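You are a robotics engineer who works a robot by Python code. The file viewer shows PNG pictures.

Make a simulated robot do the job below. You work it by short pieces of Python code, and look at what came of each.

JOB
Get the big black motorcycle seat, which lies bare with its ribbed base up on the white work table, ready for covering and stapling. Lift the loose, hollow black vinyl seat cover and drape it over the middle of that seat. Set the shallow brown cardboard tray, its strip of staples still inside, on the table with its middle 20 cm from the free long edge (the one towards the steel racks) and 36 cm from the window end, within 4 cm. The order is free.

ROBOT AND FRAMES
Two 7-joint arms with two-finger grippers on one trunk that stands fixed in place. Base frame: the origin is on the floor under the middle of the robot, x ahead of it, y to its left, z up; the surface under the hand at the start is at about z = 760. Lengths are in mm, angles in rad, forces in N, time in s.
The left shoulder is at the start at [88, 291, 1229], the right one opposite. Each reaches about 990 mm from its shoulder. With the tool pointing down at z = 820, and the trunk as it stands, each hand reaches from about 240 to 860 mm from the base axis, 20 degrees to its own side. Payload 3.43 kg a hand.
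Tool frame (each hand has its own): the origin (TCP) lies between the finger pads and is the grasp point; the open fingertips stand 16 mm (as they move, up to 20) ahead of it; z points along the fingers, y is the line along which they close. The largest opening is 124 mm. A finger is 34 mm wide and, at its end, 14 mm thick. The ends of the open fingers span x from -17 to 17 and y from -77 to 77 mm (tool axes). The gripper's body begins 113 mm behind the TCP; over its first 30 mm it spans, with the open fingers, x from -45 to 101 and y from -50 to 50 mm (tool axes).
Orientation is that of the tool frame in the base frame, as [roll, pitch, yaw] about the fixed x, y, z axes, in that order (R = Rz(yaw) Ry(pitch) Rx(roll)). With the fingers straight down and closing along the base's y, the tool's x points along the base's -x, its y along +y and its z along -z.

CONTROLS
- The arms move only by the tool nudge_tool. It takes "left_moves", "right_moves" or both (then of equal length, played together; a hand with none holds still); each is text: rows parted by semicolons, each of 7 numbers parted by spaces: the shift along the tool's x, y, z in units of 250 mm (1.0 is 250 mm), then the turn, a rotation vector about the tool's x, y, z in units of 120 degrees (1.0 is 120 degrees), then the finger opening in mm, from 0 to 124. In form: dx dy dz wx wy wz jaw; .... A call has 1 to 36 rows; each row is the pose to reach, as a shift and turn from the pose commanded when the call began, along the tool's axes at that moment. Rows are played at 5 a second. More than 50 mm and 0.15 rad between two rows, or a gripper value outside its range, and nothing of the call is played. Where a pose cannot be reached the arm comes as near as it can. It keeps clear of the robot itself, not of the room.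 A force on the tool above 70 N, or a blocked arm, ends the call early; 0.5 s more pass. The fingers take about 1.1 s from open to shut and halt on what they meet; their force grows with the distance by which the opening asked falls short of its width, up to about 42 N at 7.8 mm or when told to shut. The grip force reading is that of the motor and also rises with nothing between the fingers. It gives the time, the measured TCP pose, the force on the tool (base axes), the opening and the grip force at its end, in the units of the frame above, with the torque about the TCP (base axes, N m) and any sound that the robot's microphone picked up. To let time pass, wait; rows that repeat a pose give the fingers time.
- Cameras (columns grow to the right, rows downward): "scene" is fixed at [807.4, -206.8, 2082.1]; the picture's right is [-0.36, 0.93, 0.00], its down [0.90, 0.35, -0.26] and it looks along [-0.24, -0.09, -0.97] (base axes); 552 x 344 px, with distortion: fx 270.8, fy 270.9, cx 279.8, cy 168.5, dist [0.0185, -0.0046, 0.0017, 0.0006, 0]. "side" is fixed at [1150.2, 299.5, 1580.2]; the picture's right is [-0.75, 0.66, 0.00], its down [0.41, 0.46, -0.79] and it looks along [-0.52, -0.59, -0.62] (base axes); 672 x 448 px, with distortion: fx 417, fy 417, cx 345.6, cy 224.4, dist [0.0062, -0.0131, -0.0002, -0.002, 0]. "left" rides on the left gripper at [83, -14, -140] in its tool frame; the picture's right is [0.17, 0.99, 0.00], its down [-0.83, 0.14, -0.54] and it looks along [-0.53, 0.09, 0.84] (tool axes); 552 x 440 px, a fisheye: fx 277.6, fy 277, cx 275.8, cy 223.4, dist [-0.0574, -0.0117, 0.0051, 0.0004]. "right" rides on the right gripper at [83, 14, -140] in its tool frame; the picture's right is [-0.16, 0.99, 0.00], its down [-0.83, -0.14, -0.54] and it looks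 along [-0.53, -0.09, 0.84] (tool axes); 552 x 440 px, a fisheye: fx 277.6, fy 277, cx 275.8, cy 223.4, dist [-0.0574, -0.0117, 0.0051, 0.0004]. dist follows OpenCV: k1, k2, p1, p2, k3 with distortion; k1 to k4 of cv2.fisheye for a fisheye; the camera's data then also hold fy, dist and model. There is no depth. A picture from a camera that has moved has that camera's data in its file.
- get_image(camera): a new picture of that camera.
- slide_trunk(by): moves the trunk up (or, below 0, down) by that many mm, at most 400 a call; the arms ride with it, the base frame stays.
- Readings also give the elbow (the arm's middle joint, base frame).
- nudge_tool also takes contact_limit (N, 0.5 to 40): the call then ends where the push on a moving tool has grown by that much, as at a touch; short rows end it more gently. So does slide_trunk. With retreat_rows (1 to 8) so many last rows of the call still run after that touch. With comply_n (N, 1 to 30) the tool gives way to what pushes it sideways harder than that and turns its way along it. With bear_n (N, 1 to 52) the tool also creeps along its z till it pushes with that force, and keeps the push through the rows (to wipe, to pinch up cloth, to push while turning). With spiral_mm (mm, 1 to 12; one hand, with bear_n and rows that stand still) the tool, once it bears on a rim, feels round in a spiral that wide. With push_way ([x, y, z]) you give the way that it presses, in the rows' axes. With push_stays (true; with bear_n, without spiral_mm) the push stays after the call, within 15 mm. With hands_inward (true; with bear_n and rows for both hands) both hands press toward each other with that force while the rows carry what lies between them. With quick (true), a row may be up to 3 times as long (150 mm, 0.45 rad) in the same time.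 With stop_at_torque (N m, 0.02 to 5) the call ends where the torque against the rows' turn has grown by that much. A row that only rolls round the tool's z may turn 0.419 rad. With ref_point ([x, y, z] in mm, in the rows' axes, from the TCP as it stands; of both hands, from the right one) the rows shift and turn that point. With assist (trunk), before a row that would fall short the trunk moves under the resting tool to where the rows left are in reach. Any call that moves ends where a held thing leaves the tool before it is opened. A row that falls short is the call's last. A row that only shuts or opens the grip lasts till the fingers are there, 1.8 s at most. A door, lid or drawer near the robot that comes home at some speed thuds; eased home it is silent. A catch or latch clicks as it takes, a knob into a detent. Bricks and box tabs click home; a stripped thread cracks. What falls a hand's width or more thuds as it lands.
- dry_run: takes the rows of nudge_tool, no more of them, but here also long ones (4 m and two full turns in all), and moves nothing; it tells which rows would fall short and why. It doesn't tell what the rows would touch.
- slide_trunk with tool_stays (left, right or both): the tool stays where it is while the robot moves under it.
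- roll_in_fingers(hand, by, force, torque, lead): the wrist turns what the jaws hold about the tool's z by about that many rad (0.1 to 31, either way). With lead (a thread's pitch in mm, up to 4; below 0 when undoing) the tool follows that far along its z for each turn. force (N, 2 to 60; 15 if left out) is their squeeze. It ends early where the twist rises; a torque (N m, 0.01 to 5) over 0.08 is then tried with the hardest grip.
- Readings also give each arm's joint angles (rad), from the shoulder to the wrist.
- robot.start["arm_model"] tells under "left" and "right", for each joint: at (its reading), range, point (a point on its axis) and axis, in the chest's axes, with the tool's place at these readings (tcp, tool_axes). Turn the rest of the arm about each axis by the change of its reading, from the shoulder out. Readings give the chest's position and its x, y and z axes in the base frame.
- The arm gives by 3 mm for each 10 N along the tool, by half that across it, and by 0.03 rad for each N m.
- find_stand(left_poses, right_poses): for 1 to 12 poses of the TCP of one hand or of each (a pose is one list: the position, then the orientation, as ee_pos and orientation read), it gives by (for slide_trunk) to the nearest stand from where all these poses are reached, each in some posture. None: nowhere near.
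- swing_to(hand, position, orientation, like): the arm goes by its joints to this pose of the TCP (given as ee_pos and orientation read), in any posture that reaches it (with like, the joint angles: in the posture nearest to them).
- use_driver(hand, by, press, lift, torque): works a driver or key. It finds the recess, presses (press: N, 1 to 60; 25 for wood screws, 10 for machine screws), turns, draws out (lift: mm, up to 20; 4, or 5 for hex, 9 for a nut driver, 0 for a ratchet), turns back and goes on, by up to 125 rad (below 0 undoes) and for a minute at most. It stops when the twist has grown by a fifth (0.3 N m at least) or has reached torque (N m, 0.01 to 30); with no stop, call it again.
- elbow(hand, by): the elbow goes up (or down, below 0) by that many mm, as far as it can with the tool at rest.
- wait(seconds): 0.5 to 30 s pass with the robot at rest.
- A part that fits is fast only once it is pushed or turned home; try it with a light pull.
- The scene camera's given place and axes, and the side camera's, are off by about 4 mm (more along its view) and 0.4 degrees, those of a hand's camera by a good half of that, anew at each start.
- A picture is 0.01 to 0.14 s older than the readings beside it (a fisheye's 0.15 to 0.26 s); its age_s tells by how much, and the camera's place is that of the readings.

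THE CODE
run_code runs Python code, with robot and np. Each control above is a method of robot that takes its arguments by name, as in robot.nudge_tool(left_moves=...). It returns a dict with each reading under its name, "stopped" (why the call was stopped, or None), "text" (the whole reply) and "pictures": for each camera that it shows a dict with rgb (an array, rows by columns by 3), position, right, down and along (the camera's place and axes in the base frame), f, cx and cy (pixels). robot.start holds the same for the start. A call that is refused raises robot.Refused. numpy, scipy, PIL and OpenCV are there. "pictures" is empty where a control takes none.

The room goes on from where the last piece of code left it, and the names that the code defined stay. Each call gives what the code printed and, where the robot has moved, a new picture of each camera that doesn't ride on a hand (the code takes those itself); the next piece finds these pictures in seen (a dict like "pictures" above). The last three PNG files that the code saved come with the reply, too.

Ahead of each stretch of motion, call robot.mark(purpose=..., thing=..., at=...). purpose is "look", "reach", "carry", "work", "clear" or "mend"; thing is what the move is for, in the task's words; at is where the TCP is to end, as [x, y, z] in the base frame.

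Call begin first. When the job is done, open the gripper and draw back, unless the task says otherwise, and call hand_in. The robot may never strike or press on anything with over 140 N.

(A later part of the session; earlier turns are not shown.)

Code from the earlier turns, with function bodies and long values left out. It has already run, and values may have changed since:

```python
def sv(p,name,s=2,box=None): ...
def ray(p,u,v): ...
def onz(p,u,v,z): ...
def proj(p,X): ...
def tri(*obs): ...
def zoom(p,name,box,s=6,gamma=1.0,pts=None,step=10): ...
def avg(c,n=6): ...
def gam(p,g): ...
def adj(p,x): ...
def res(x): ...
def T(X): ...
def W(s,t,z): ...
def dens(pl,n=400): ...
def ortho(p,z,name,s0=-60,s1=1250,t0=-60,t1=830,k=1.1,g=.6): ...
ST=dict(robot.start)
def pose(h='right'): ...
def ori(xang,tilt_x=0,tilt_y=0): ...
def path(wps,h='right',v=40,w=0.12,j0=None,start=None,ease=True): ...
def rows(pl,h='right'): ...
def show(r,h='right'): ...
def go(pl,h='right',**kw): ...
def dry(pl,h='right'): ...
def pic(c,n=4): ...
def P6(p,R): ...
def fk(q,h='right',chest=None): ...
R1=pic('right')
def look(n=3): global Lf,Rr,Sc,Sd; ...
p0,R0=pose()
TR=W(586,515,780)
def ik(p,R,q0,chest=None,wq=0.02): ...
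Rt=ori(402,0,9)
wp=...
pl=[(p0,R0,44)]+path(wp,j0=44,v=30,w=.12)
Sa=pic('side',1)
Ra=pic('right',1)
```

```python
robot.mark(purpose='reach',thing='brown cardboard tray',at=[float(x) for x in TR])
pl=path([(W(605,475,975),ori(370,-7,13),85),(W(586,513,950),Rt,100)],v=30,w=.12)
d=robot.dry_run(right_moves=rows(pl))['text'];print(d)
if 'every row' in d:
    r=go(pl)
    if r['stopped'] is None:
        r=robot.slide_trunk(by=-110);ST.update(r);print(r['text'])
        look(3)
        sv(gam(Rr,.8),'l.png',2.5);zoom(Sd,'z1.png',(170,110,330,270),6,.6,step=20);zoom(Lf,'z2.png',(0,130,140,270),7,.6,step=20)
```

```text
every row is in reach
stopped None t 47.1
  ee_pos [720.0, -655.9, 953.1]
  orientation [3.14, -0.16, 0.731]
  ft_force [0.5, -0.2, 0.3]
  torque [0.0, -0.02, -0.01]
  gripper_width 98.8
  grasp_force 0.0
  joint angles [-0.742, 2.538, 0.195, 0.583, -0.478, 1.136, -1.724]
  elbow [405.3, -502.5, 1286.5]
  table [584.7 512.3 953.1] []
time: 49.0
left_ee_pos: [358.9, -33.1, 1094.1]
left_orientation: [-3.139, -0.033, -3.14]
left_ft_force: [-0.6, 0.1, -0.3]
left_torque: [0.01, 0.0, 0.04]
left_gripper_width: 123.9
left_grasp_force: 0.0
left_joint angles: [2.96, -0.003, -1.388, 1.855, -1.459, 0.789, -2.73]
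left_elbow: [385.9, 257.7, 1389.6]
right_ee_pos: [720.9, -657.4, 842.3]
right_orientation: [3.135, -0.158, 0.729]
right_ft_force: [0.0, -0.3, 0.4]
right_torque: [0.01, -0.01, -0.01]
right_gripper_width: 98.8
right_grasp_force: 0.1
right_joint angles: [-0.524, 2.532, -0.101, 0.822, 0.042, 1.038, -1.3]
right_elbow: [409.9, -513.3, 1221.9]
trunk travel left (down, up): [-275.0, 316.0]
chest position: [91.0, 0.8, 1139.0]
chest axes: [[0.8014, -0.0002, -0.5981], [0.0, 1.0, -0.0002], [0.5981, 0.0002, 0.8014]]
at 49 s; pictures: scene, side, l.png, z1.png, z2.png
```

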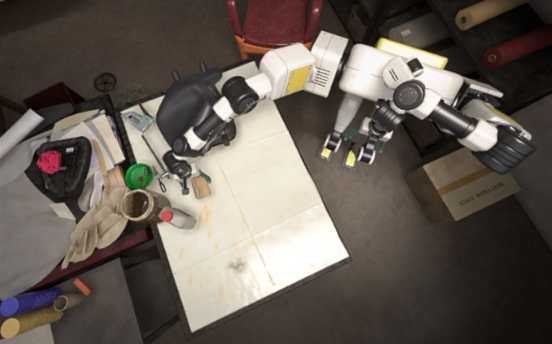

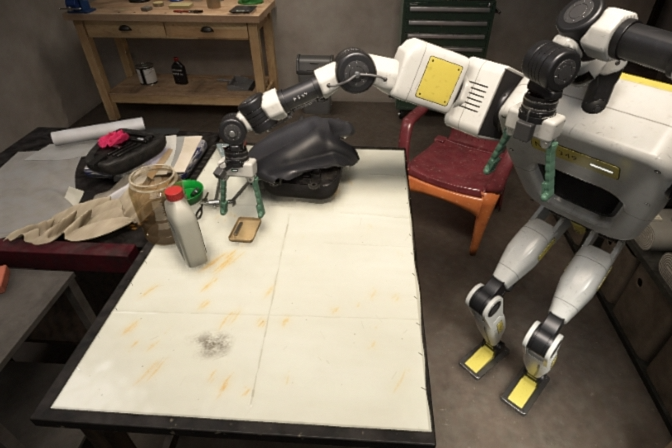

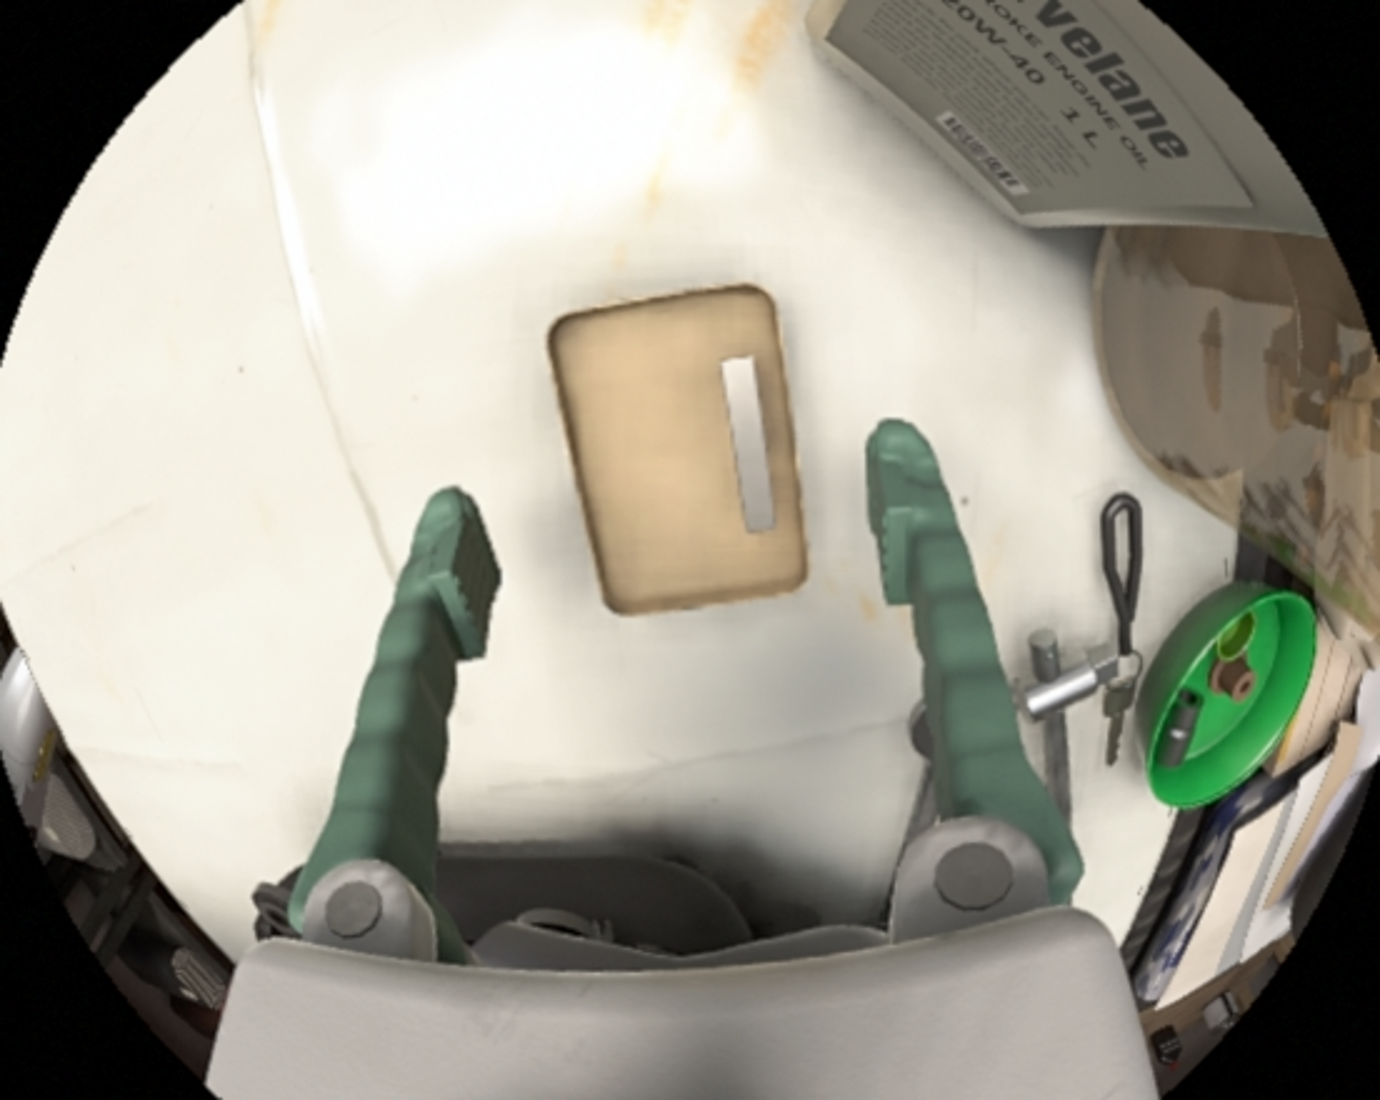

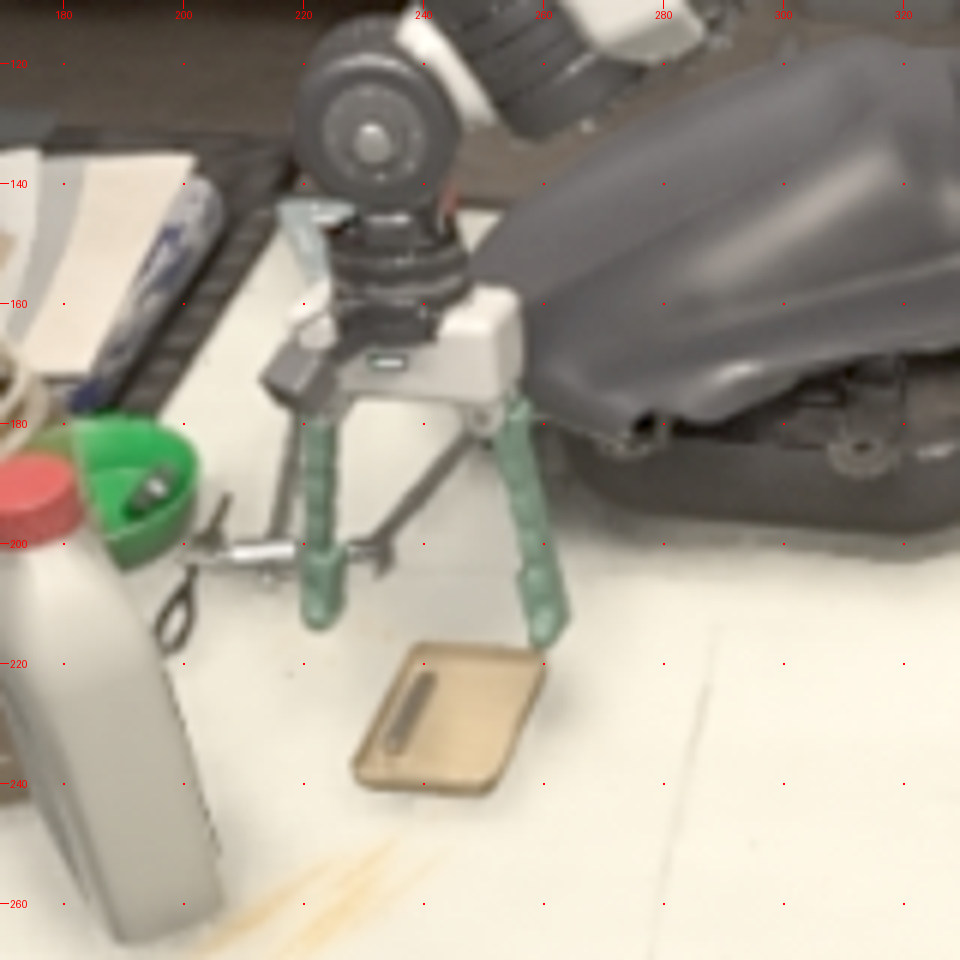

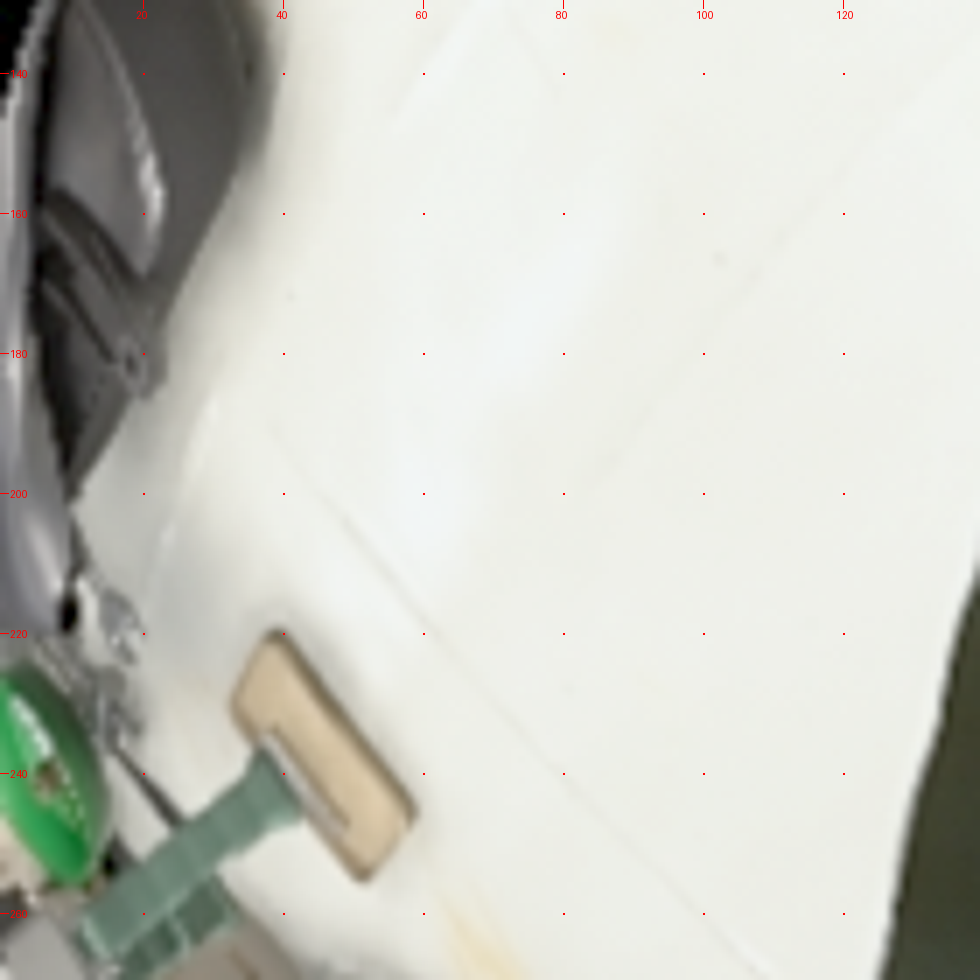

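```python
print('speck',tri((Rr,965/2.5-.3,500/2.5-.3),(Ra,432/2-.25,95/2-.25)))
print('strip corner',tri((Rr,722/2.5-.3,360/2.5-.3),(Ra,314/2-.25,188/2-.25)))
for z in [768,772]:
    print([tuple(T(onz(Rr,u/2.5-.3,v/2.5-.3,z))[:2].tolist()) for u,v in [(549,360),(600,590),(779,315),(807,560),(660,294),(710,605)]])
p0,R0=pose()
for n,a,b in [('near tip',(Sd,260,217.5),None),('far tip',(Sd,222.5,214.5),None)]: pass
qc=np.array(ST['right_joint angles'])
for ly in [0,2,4,6]:
    Rk=ori(402,0,ly)
    q,e=ik(TR,Rk,qc);q2,e2=ik(W(345,195,780),Rk,q);print(ly,q,e,q2,e2)
    dry([(W(586,515,800),Rk,95),(W(586,515,778),Rk,95),(W(580,505,820),Rk,70),(W(470,360,835),Rk,70),(W(345,195,815),Rk,70),(W(345,195,778),Rk,70),(W(345,195,900),Rk,70)])
print([tuple(T(onz(Sd,u,v,758))[:2].tolist()) for u,v in [(434.5,440),(32,419),(230,430),(407,150),(420,280)]])
zoom(Sd,'z1.png',(370,390,450,448),14,.45,step=5);ortho(Sc,758,'o1.png',-80,700,-80,500,1.7,.45)
```

```text
speck (array([ 759.9, -744.4,  775.3]), [1.6, 1.6])
strip corner (array([ 752.5, -645. ,  789. ]), [0.1, 0.1])
[(543.4, 472.4), (628.2, 467.3), (545.6, 548.8), (632.2, 542.7), (530.9, 513.0), (642.5, 505.1)]
[(543.1, 473.4), (626.4, 468.4), (545.3, 548.4), (630.4, 542.4), (530.9, 513.3), (640.4, 505.5)]
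0 [-0.739  2.556  0.249  0.638 -0.624  0.983 -1.817] 12.841305664313733 [-0.937  2.556  1.512  1.472 -1.456 -0.004 -1.418] 20.796349663016578
right hand would fall short: row 1, 2, 3, 4, 5, 6, 7 (row 1: joint 2 at its end (1 is at the shoulder); short by 17.0 mm and 0.07 rad; another posture of the arm reaches the last pose; with assist the robot looks for a place from which the rows are in reach)
2 [-0.745  2.556  0.204  0.624 -0.518  1.026 -1.737] 5.966347997951372 [-0.952  2.556  1.537  1.468 -1.456 -0.021 -1.423] 13.08382773250144
right hand would fall short: row 1, 2, 3, 5, 6, 7 (row 1: joint 2 at its end (1 is at the shoulder); short by 8.0 mm and 0.017 rad; another posture of the arm reaches the last pose; with assist the robot looks for a place from which the rows are in reach)
4 [-0.72   2.556  0.069  0.665 -0.235  1.052 -1.504] 1.7044037398466747e-05 [-0.958  2.556  1.546  1.468 -1.446 -0.031 -1.424] 5.432459816628235
right hand would fall short: row 7 (row 7: joint 2, 5 at its end (1 is at the shoulder); short by 51.0 mm and 0.0 rad; another posture of the arm reaches the last pose; with assist the robot looks for a place from which the rows are in reach)
6 [-0.697  2.547 -0.053  0.707  0.046  1.031 -1.286] 1.1877638233829218e-06 [-0.85   2.556  1.352  1.511 -1.298  0.057 -1.373] 4.726880304859271e-05
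every row is in reach
[(-16.1, -4.6), (-24.8, 792.5), (-20.9, 392.2), (1141.9, -12.4), (408.0, -9.1)]
at 49 s; pictures: scene, side, z1.png, o1.png
```

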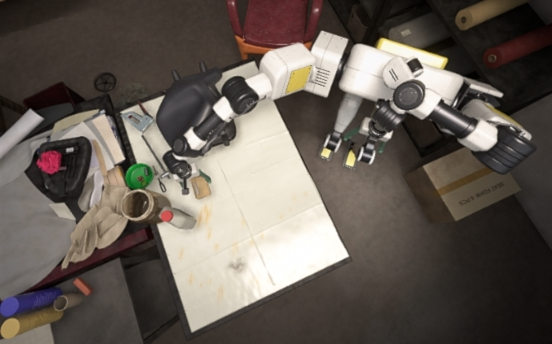

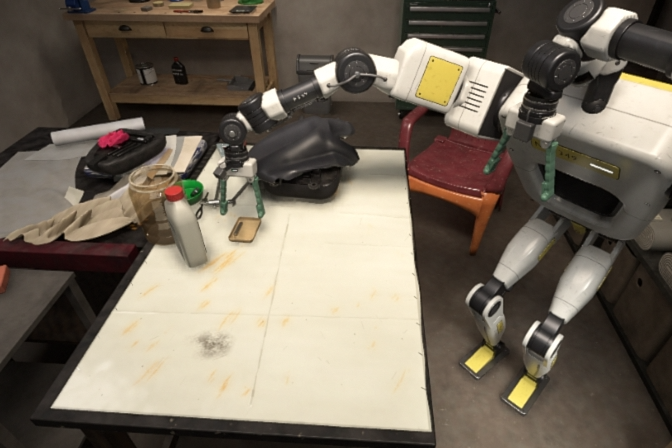

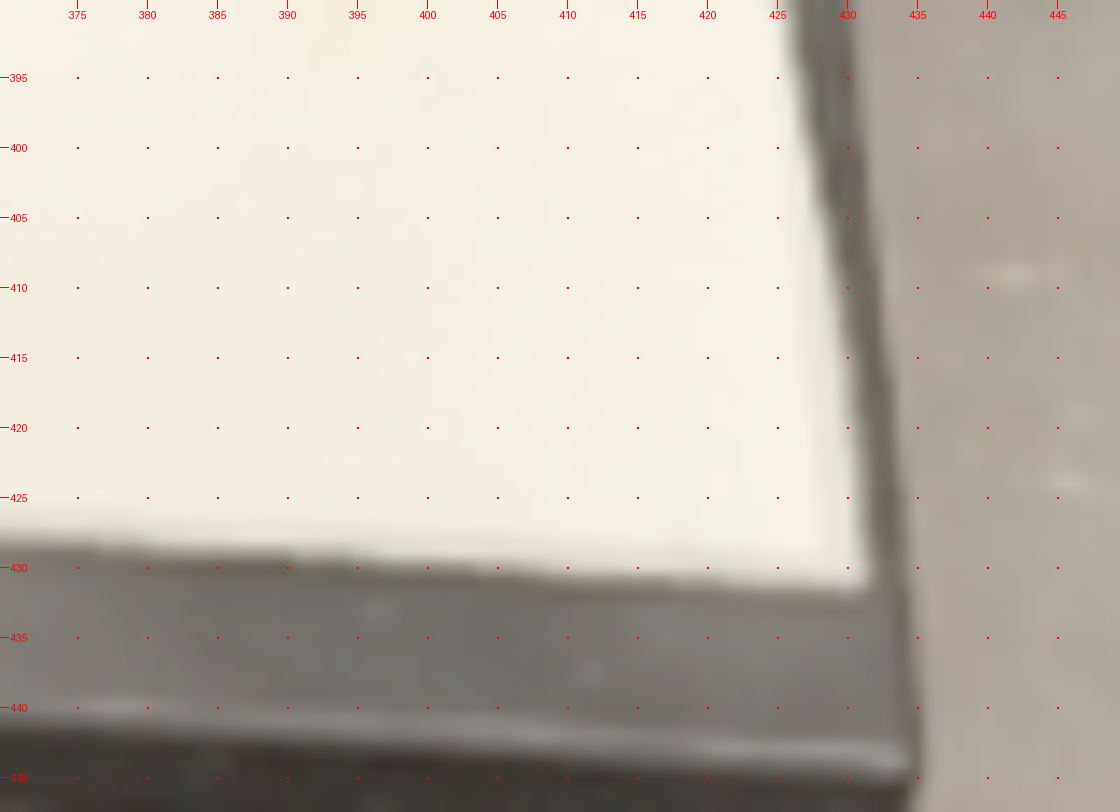

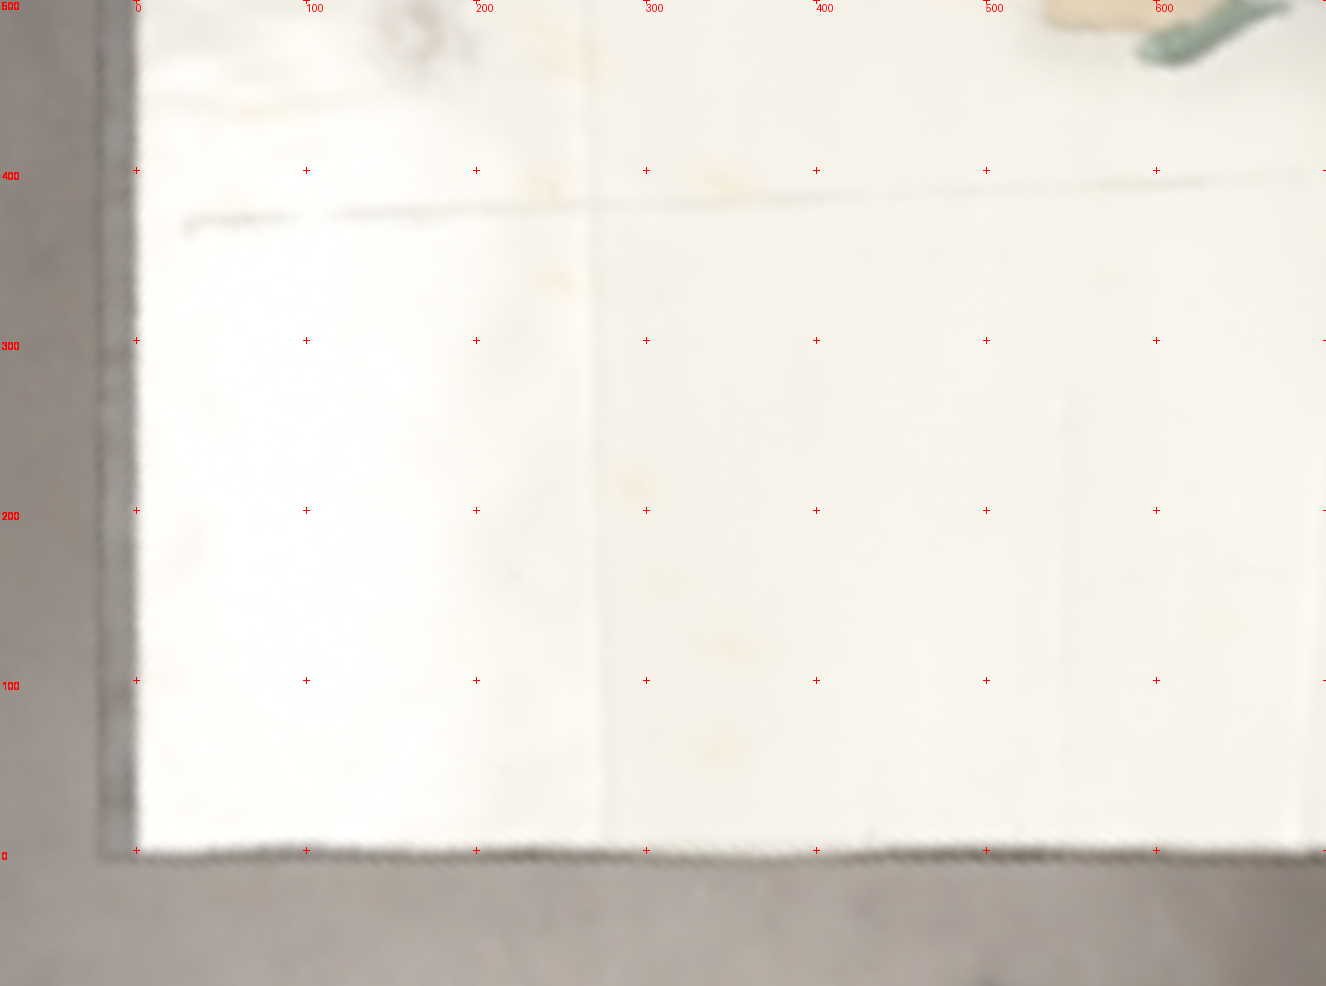

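```python
r=robot.get_image(camera='right');print({k:r[k] for k in r if k.startswith('right')})
tips=[p0+R0.apply([x,y,17]) for x in (-17,17) for y in (-63.4,-49.4,49.4,63.4)]
def traypts(s,t,z,a=-3.5):
    c,sn=np.cos(np.radians(a)),np.sin(np.radians(a))
    return [W(s+c*u-sn*v,t+sn*u+c*v,z) for u,v in [(-45,-38),(0,-38),(45,-38),(-45,38),(0,38),(45,38),(-55,0),(55,0)]]
zoom(Sd,'z1.png',(205,170,285,250),12,.8,pts=tips+traypts(586,511,771));zoom(Rr,'z2.png',(140,100,400,280),5,.8,pts=tips+traypts(586,511,771),step=20)
zoom(Sc,'z3.png',(165,150,225,210),14,.8,pts=tips+traypts(586,511,771))
```

```text
{}
at 49 s; pictures: z1.png, z2.png, z3.png
```

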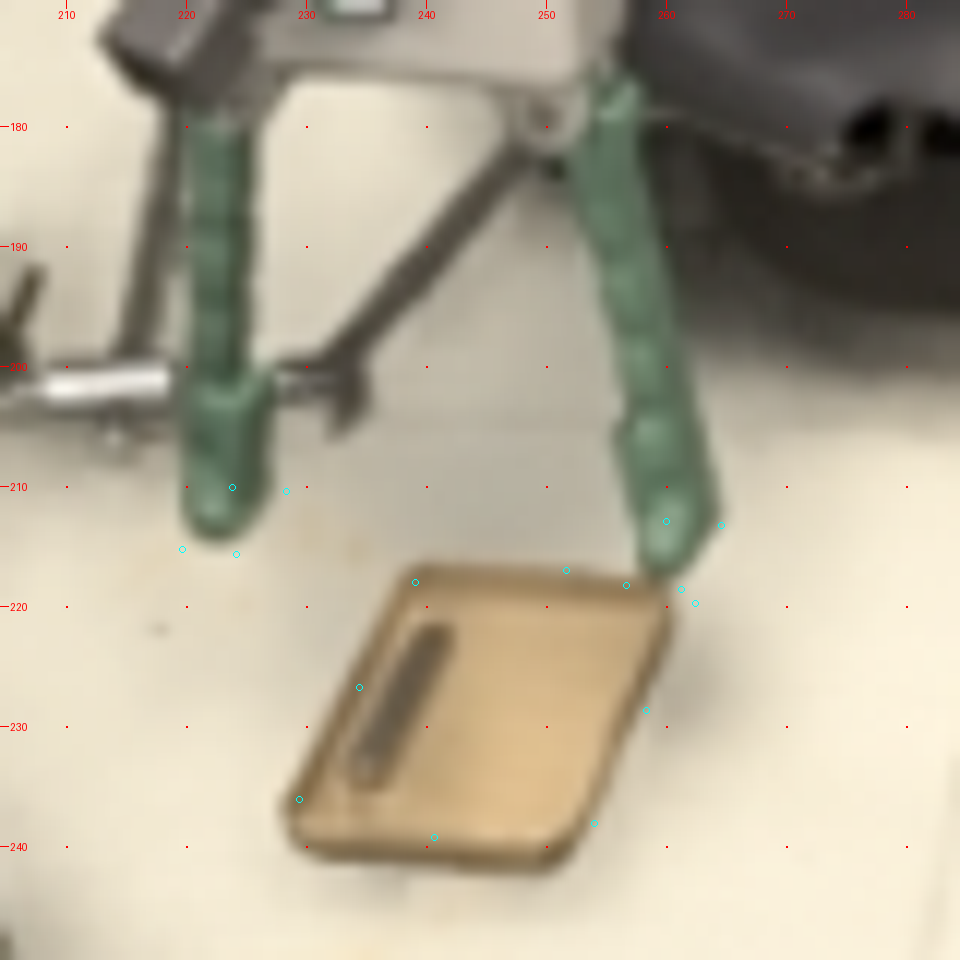

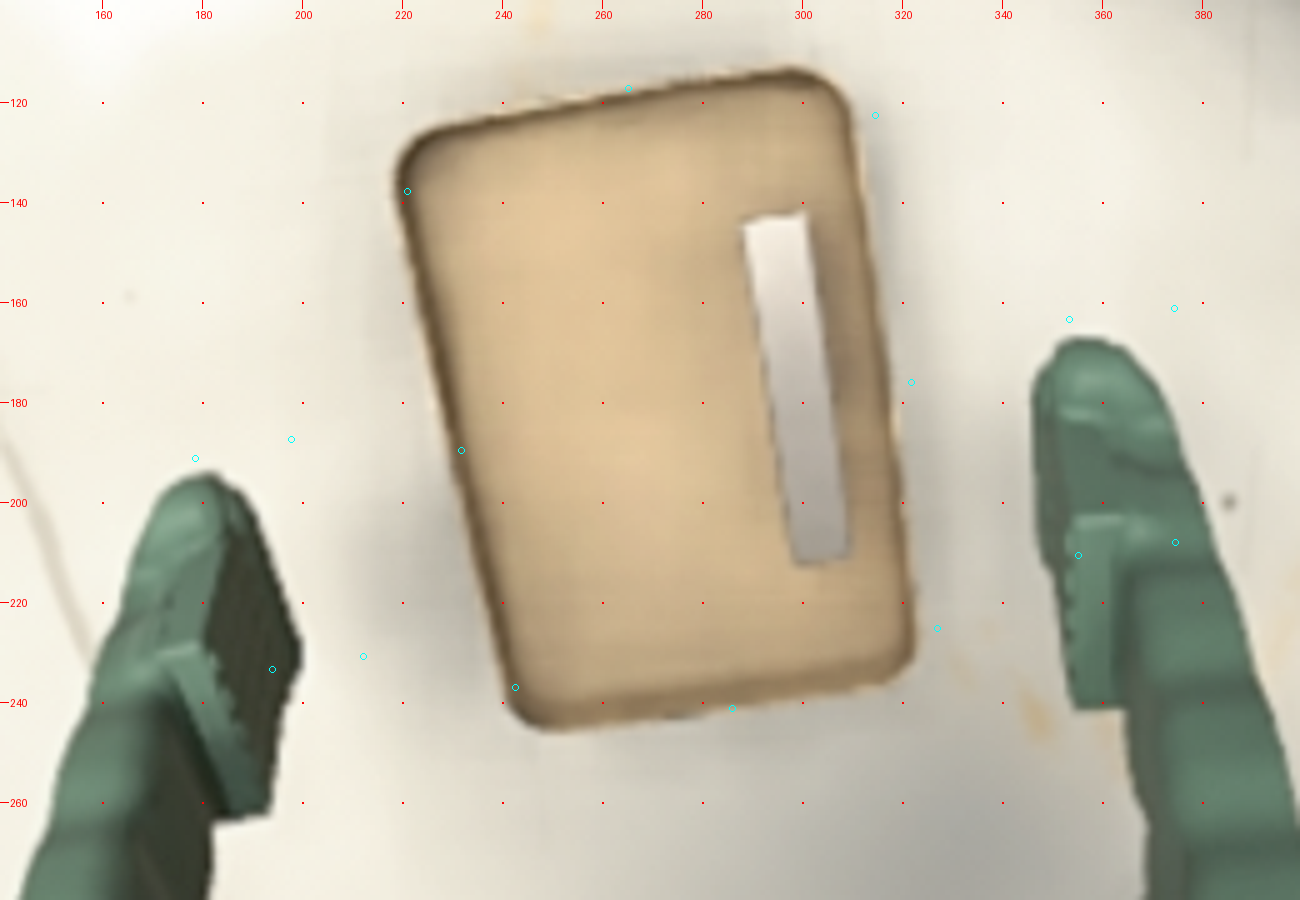

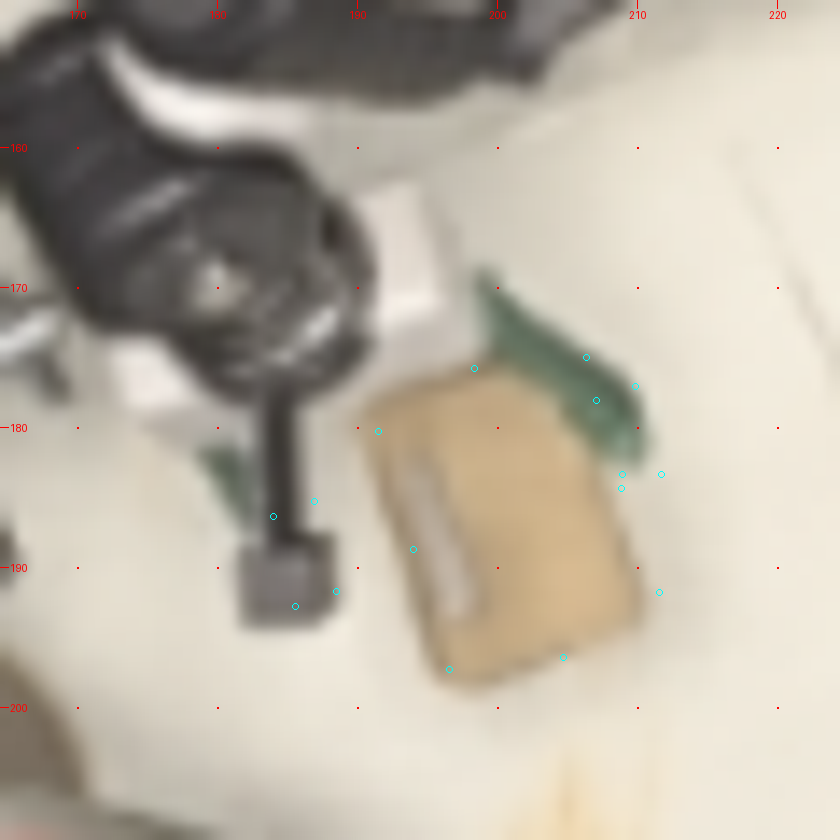

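```python
Rk=ori(401.6,0,6)
robot.mark(purpose='reach',thing='brown cardboard tray',at=[float(x) for x in W(587,513,778)])
go(path([(W(587,513,800),Rk,95),(W(587,513,776),Rk,95)],v=12,ease=False),contact_limit=3.5)
look(2)
sv(gam(Rr,.8),'l.png',2);zoom(Sd,'z1.png',(205,180,285,260),12,.8);zoom(Lf,'z2.png',(0,190,90,280),10,.8)
```

```text
stopped stopped in row 6 (right hand): the force on the tool changed by as much as was asked; the commanded pose now lies on the row's line, as far along as the tool got t 52.3
  ee_pos [716.4, -658.9, 779.4]
  orientation [3.14, -0.104, 0.729]
  ft_force [0.2, -0.7, 0.9]
  torque [-0.01, 0.03, 0.01]
  gripper_width 95.7
  grasp_force 0.0
  joint angles [-0.668, 2.548, -0.072, 0.752, 0.049, 1.007, -1.281]
  elbow [423.1, -507.9, 1178.8]
  table [589.4 511.9 779.4] []
at 52 s; pictures: scene, side, l.png, z1.png, z2.png
```

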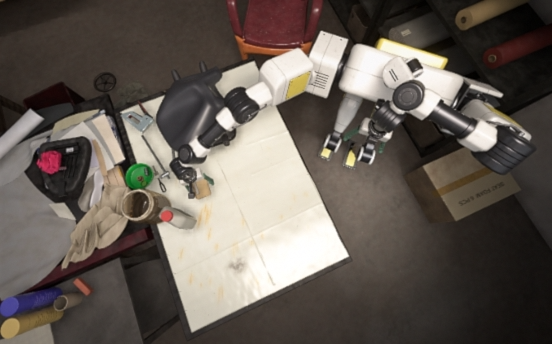

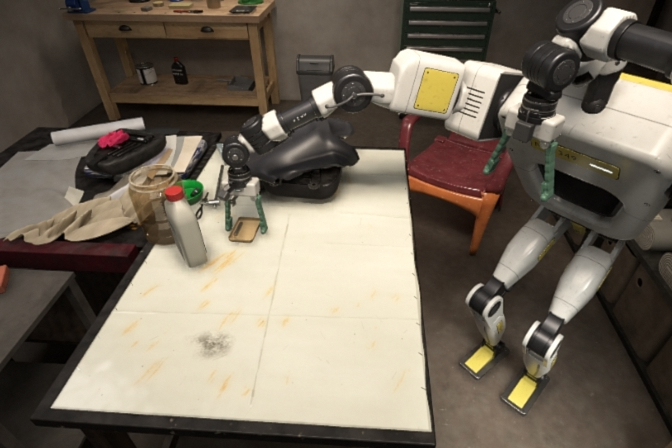

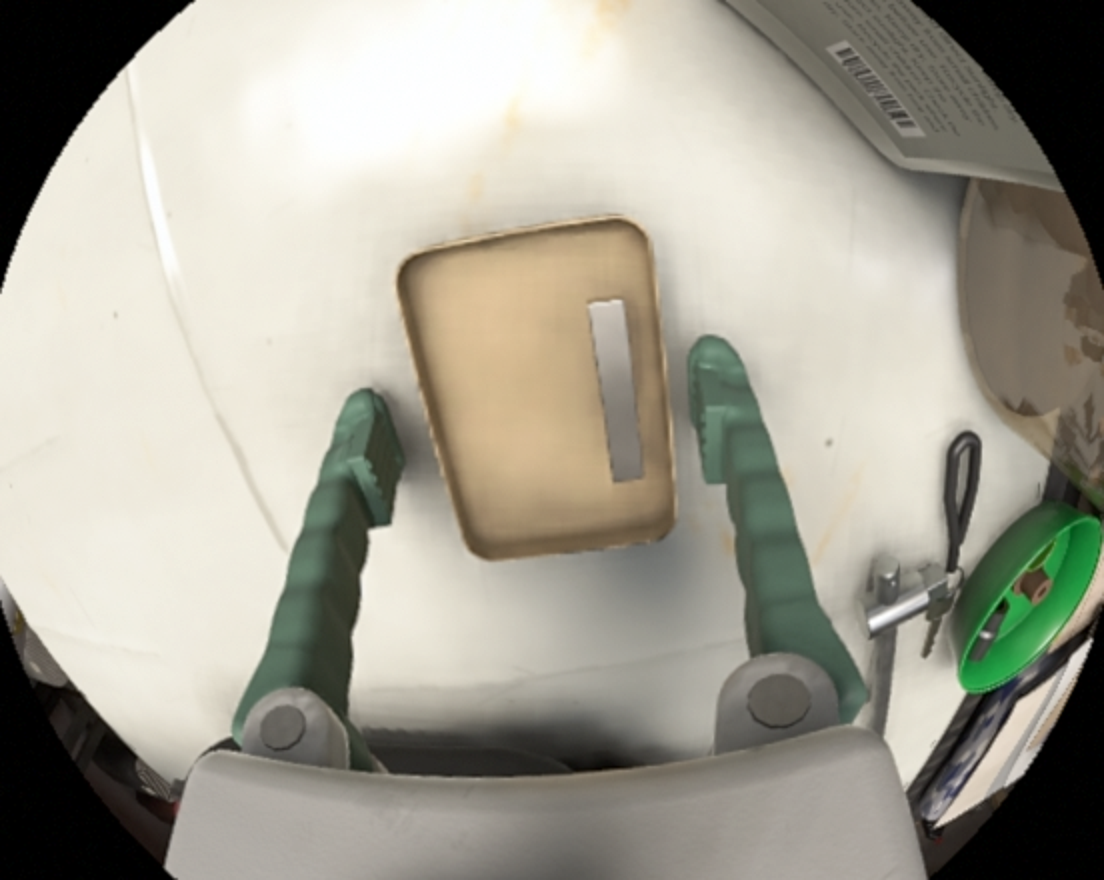

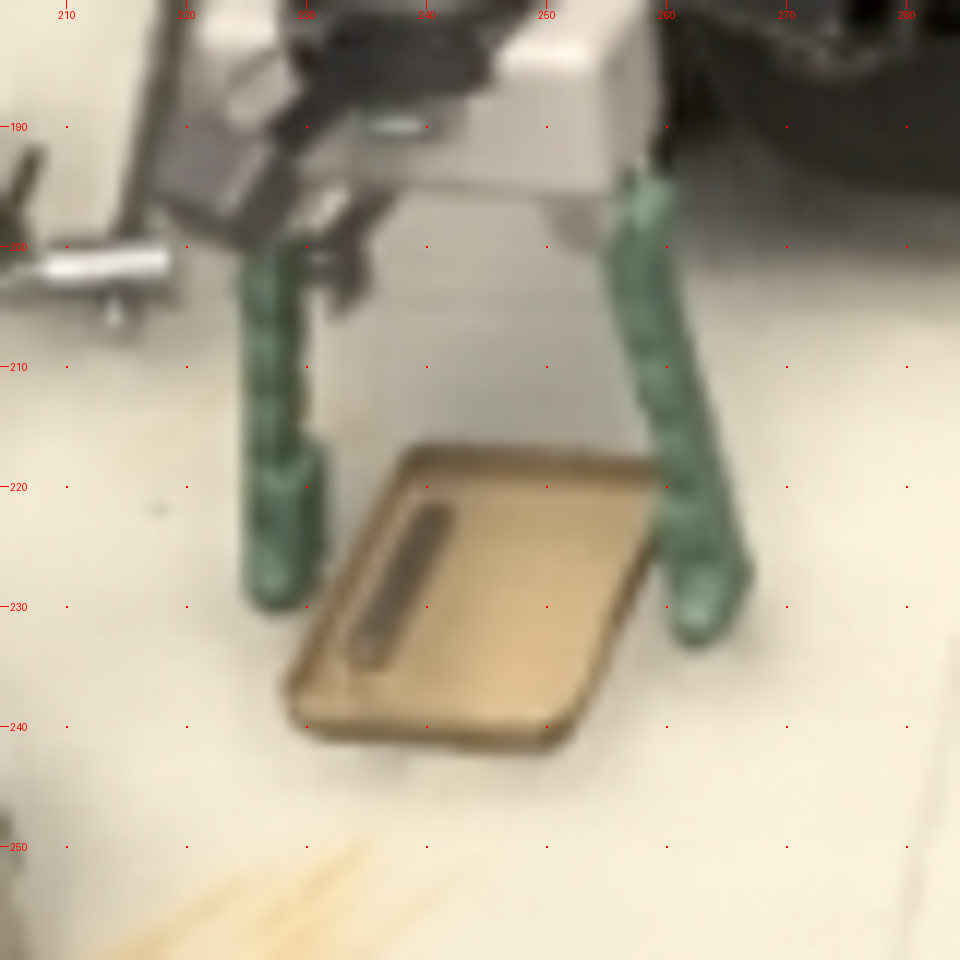

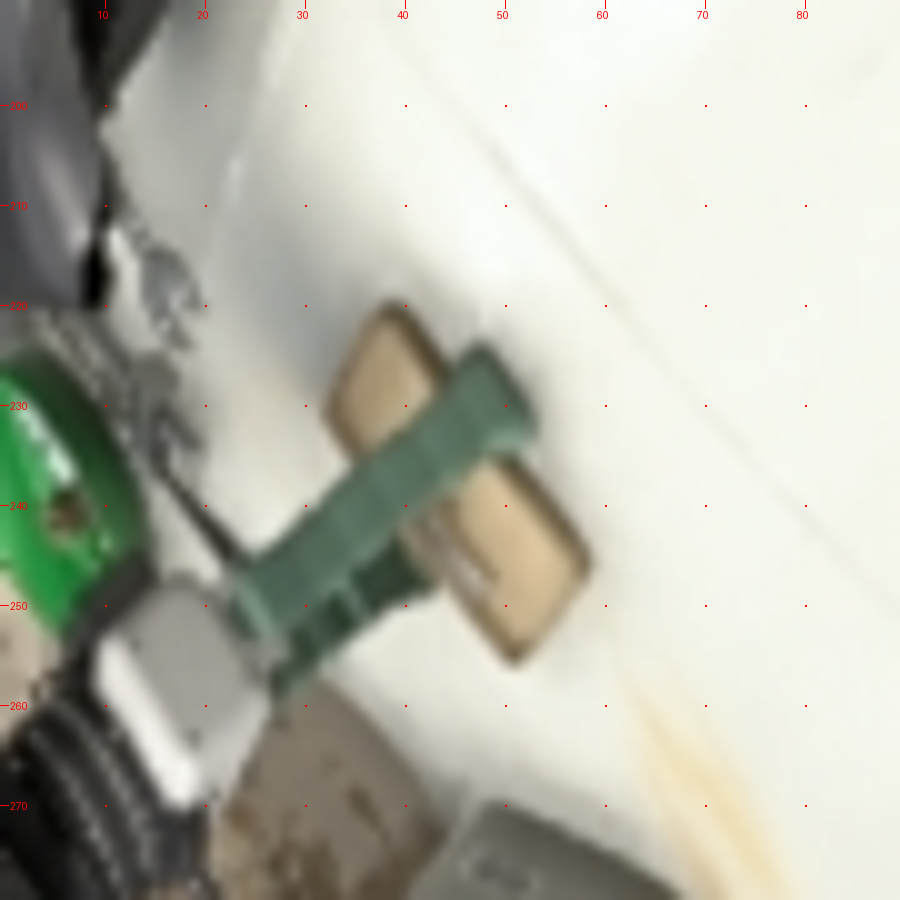

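```python
p0,R0=pose()
go([(p0+[0,0,.7],R0,84),(p0+[0,0,.7],R0,71)])
look(2)
sv(gam(Rr,.8),'l.png',2);zoom(Sd,'z1.png',(205,180,285,260),12,.8)
```

```text
stopped None t 53.6
  ee_pos [717.5, -659.7, 780.5]
  orientation [3.142, -0.104, 0.729]
  ft_force [-0.5, 1.1, 1.2]
  torque [0.04, 0.03, 0.0]
  gripper_width 74.0
  grasp_force 8.9
  joint angles [-0.672, 2.548, -0.07, 0.744, 0.049, 1.014, -1.281]
  elbow [423.9, -509.1, 1174.7]
  table [589.2 513.2 780.5] []
at 54 s; pictures: scene, side, l.png, z1.png
```

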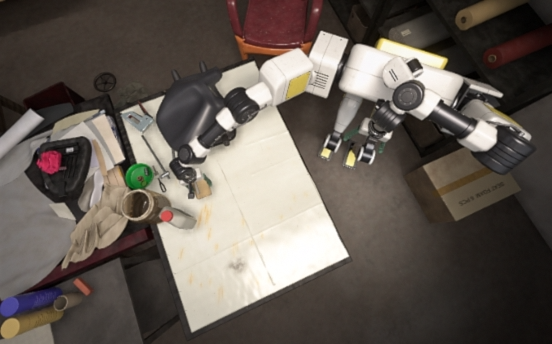

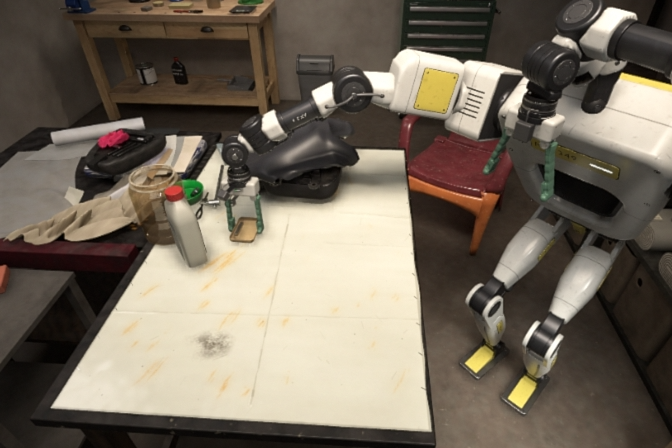

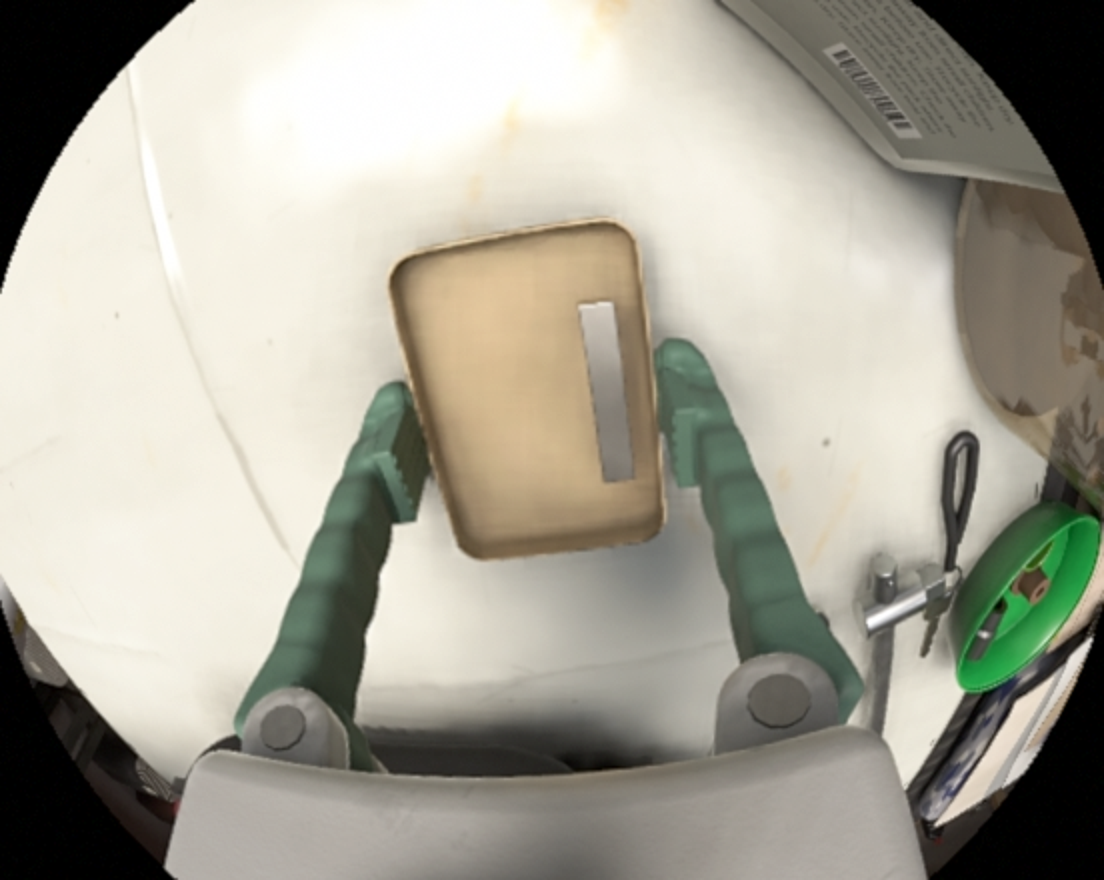

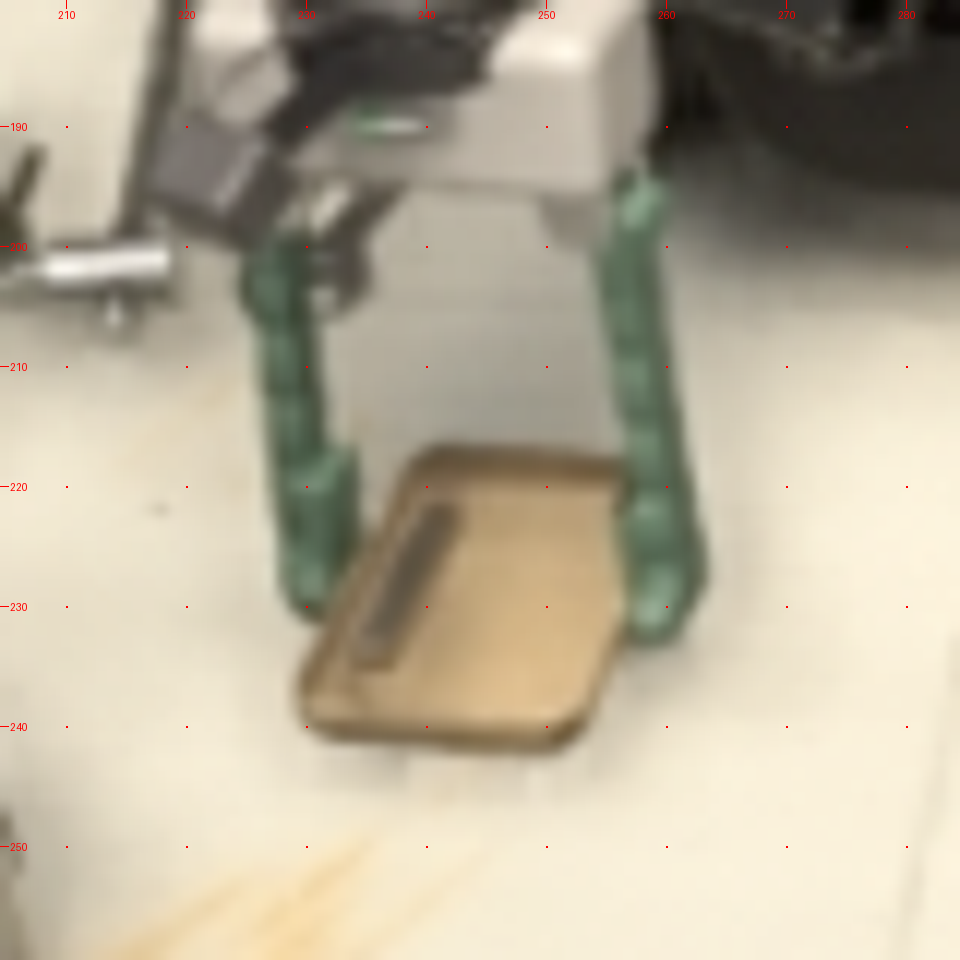

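```python
p0,R0=pose();PL=W(346,195,780.5)
pl=path([(W(585,507,810),R0,71),(W(475,360,828),R0,71),(W(351,201,812),R0,71),(PL+[0,0,10],R0,71)],v=24,j0=71)
d=robot.dry_run(right_moves=rows(pl))['text'];print(d,len(pl))
if 'every row' in d:
    robot.mark(purpose='carry',thing='brown cardboard tray',at=[float(x) for x in PL])
    go(pl)
    look(2)
    sv(gam(Rr,.8),'l.png',2);zoom(Sd,'z1.png',(290,240,390,330),10,.8);sv(gam(Lf,.8),'z2.png',2)
```

```text
every row is in reach 20
stopped None t 58.2
  ee_pos [662.8, -263.7, 789.8]
  orientation [-3.14, -0.105, 0.729]
  ft_force [-0.7, -0.1, -1.1]
  torque [0.03, -0.07, 0.0]
  gripper_width 74.0
  grasp_force 9.7
  joint angles [-0.764, 2.557, 1.248, 1.55, -1.237, 0.119, -1.326]
  elbow [442.4, -476.7, 1169.8]
  table [347.7 194.6 789.8] []
at 58 s; pictures: scene, side, l.png, z1.png, z2.png
```

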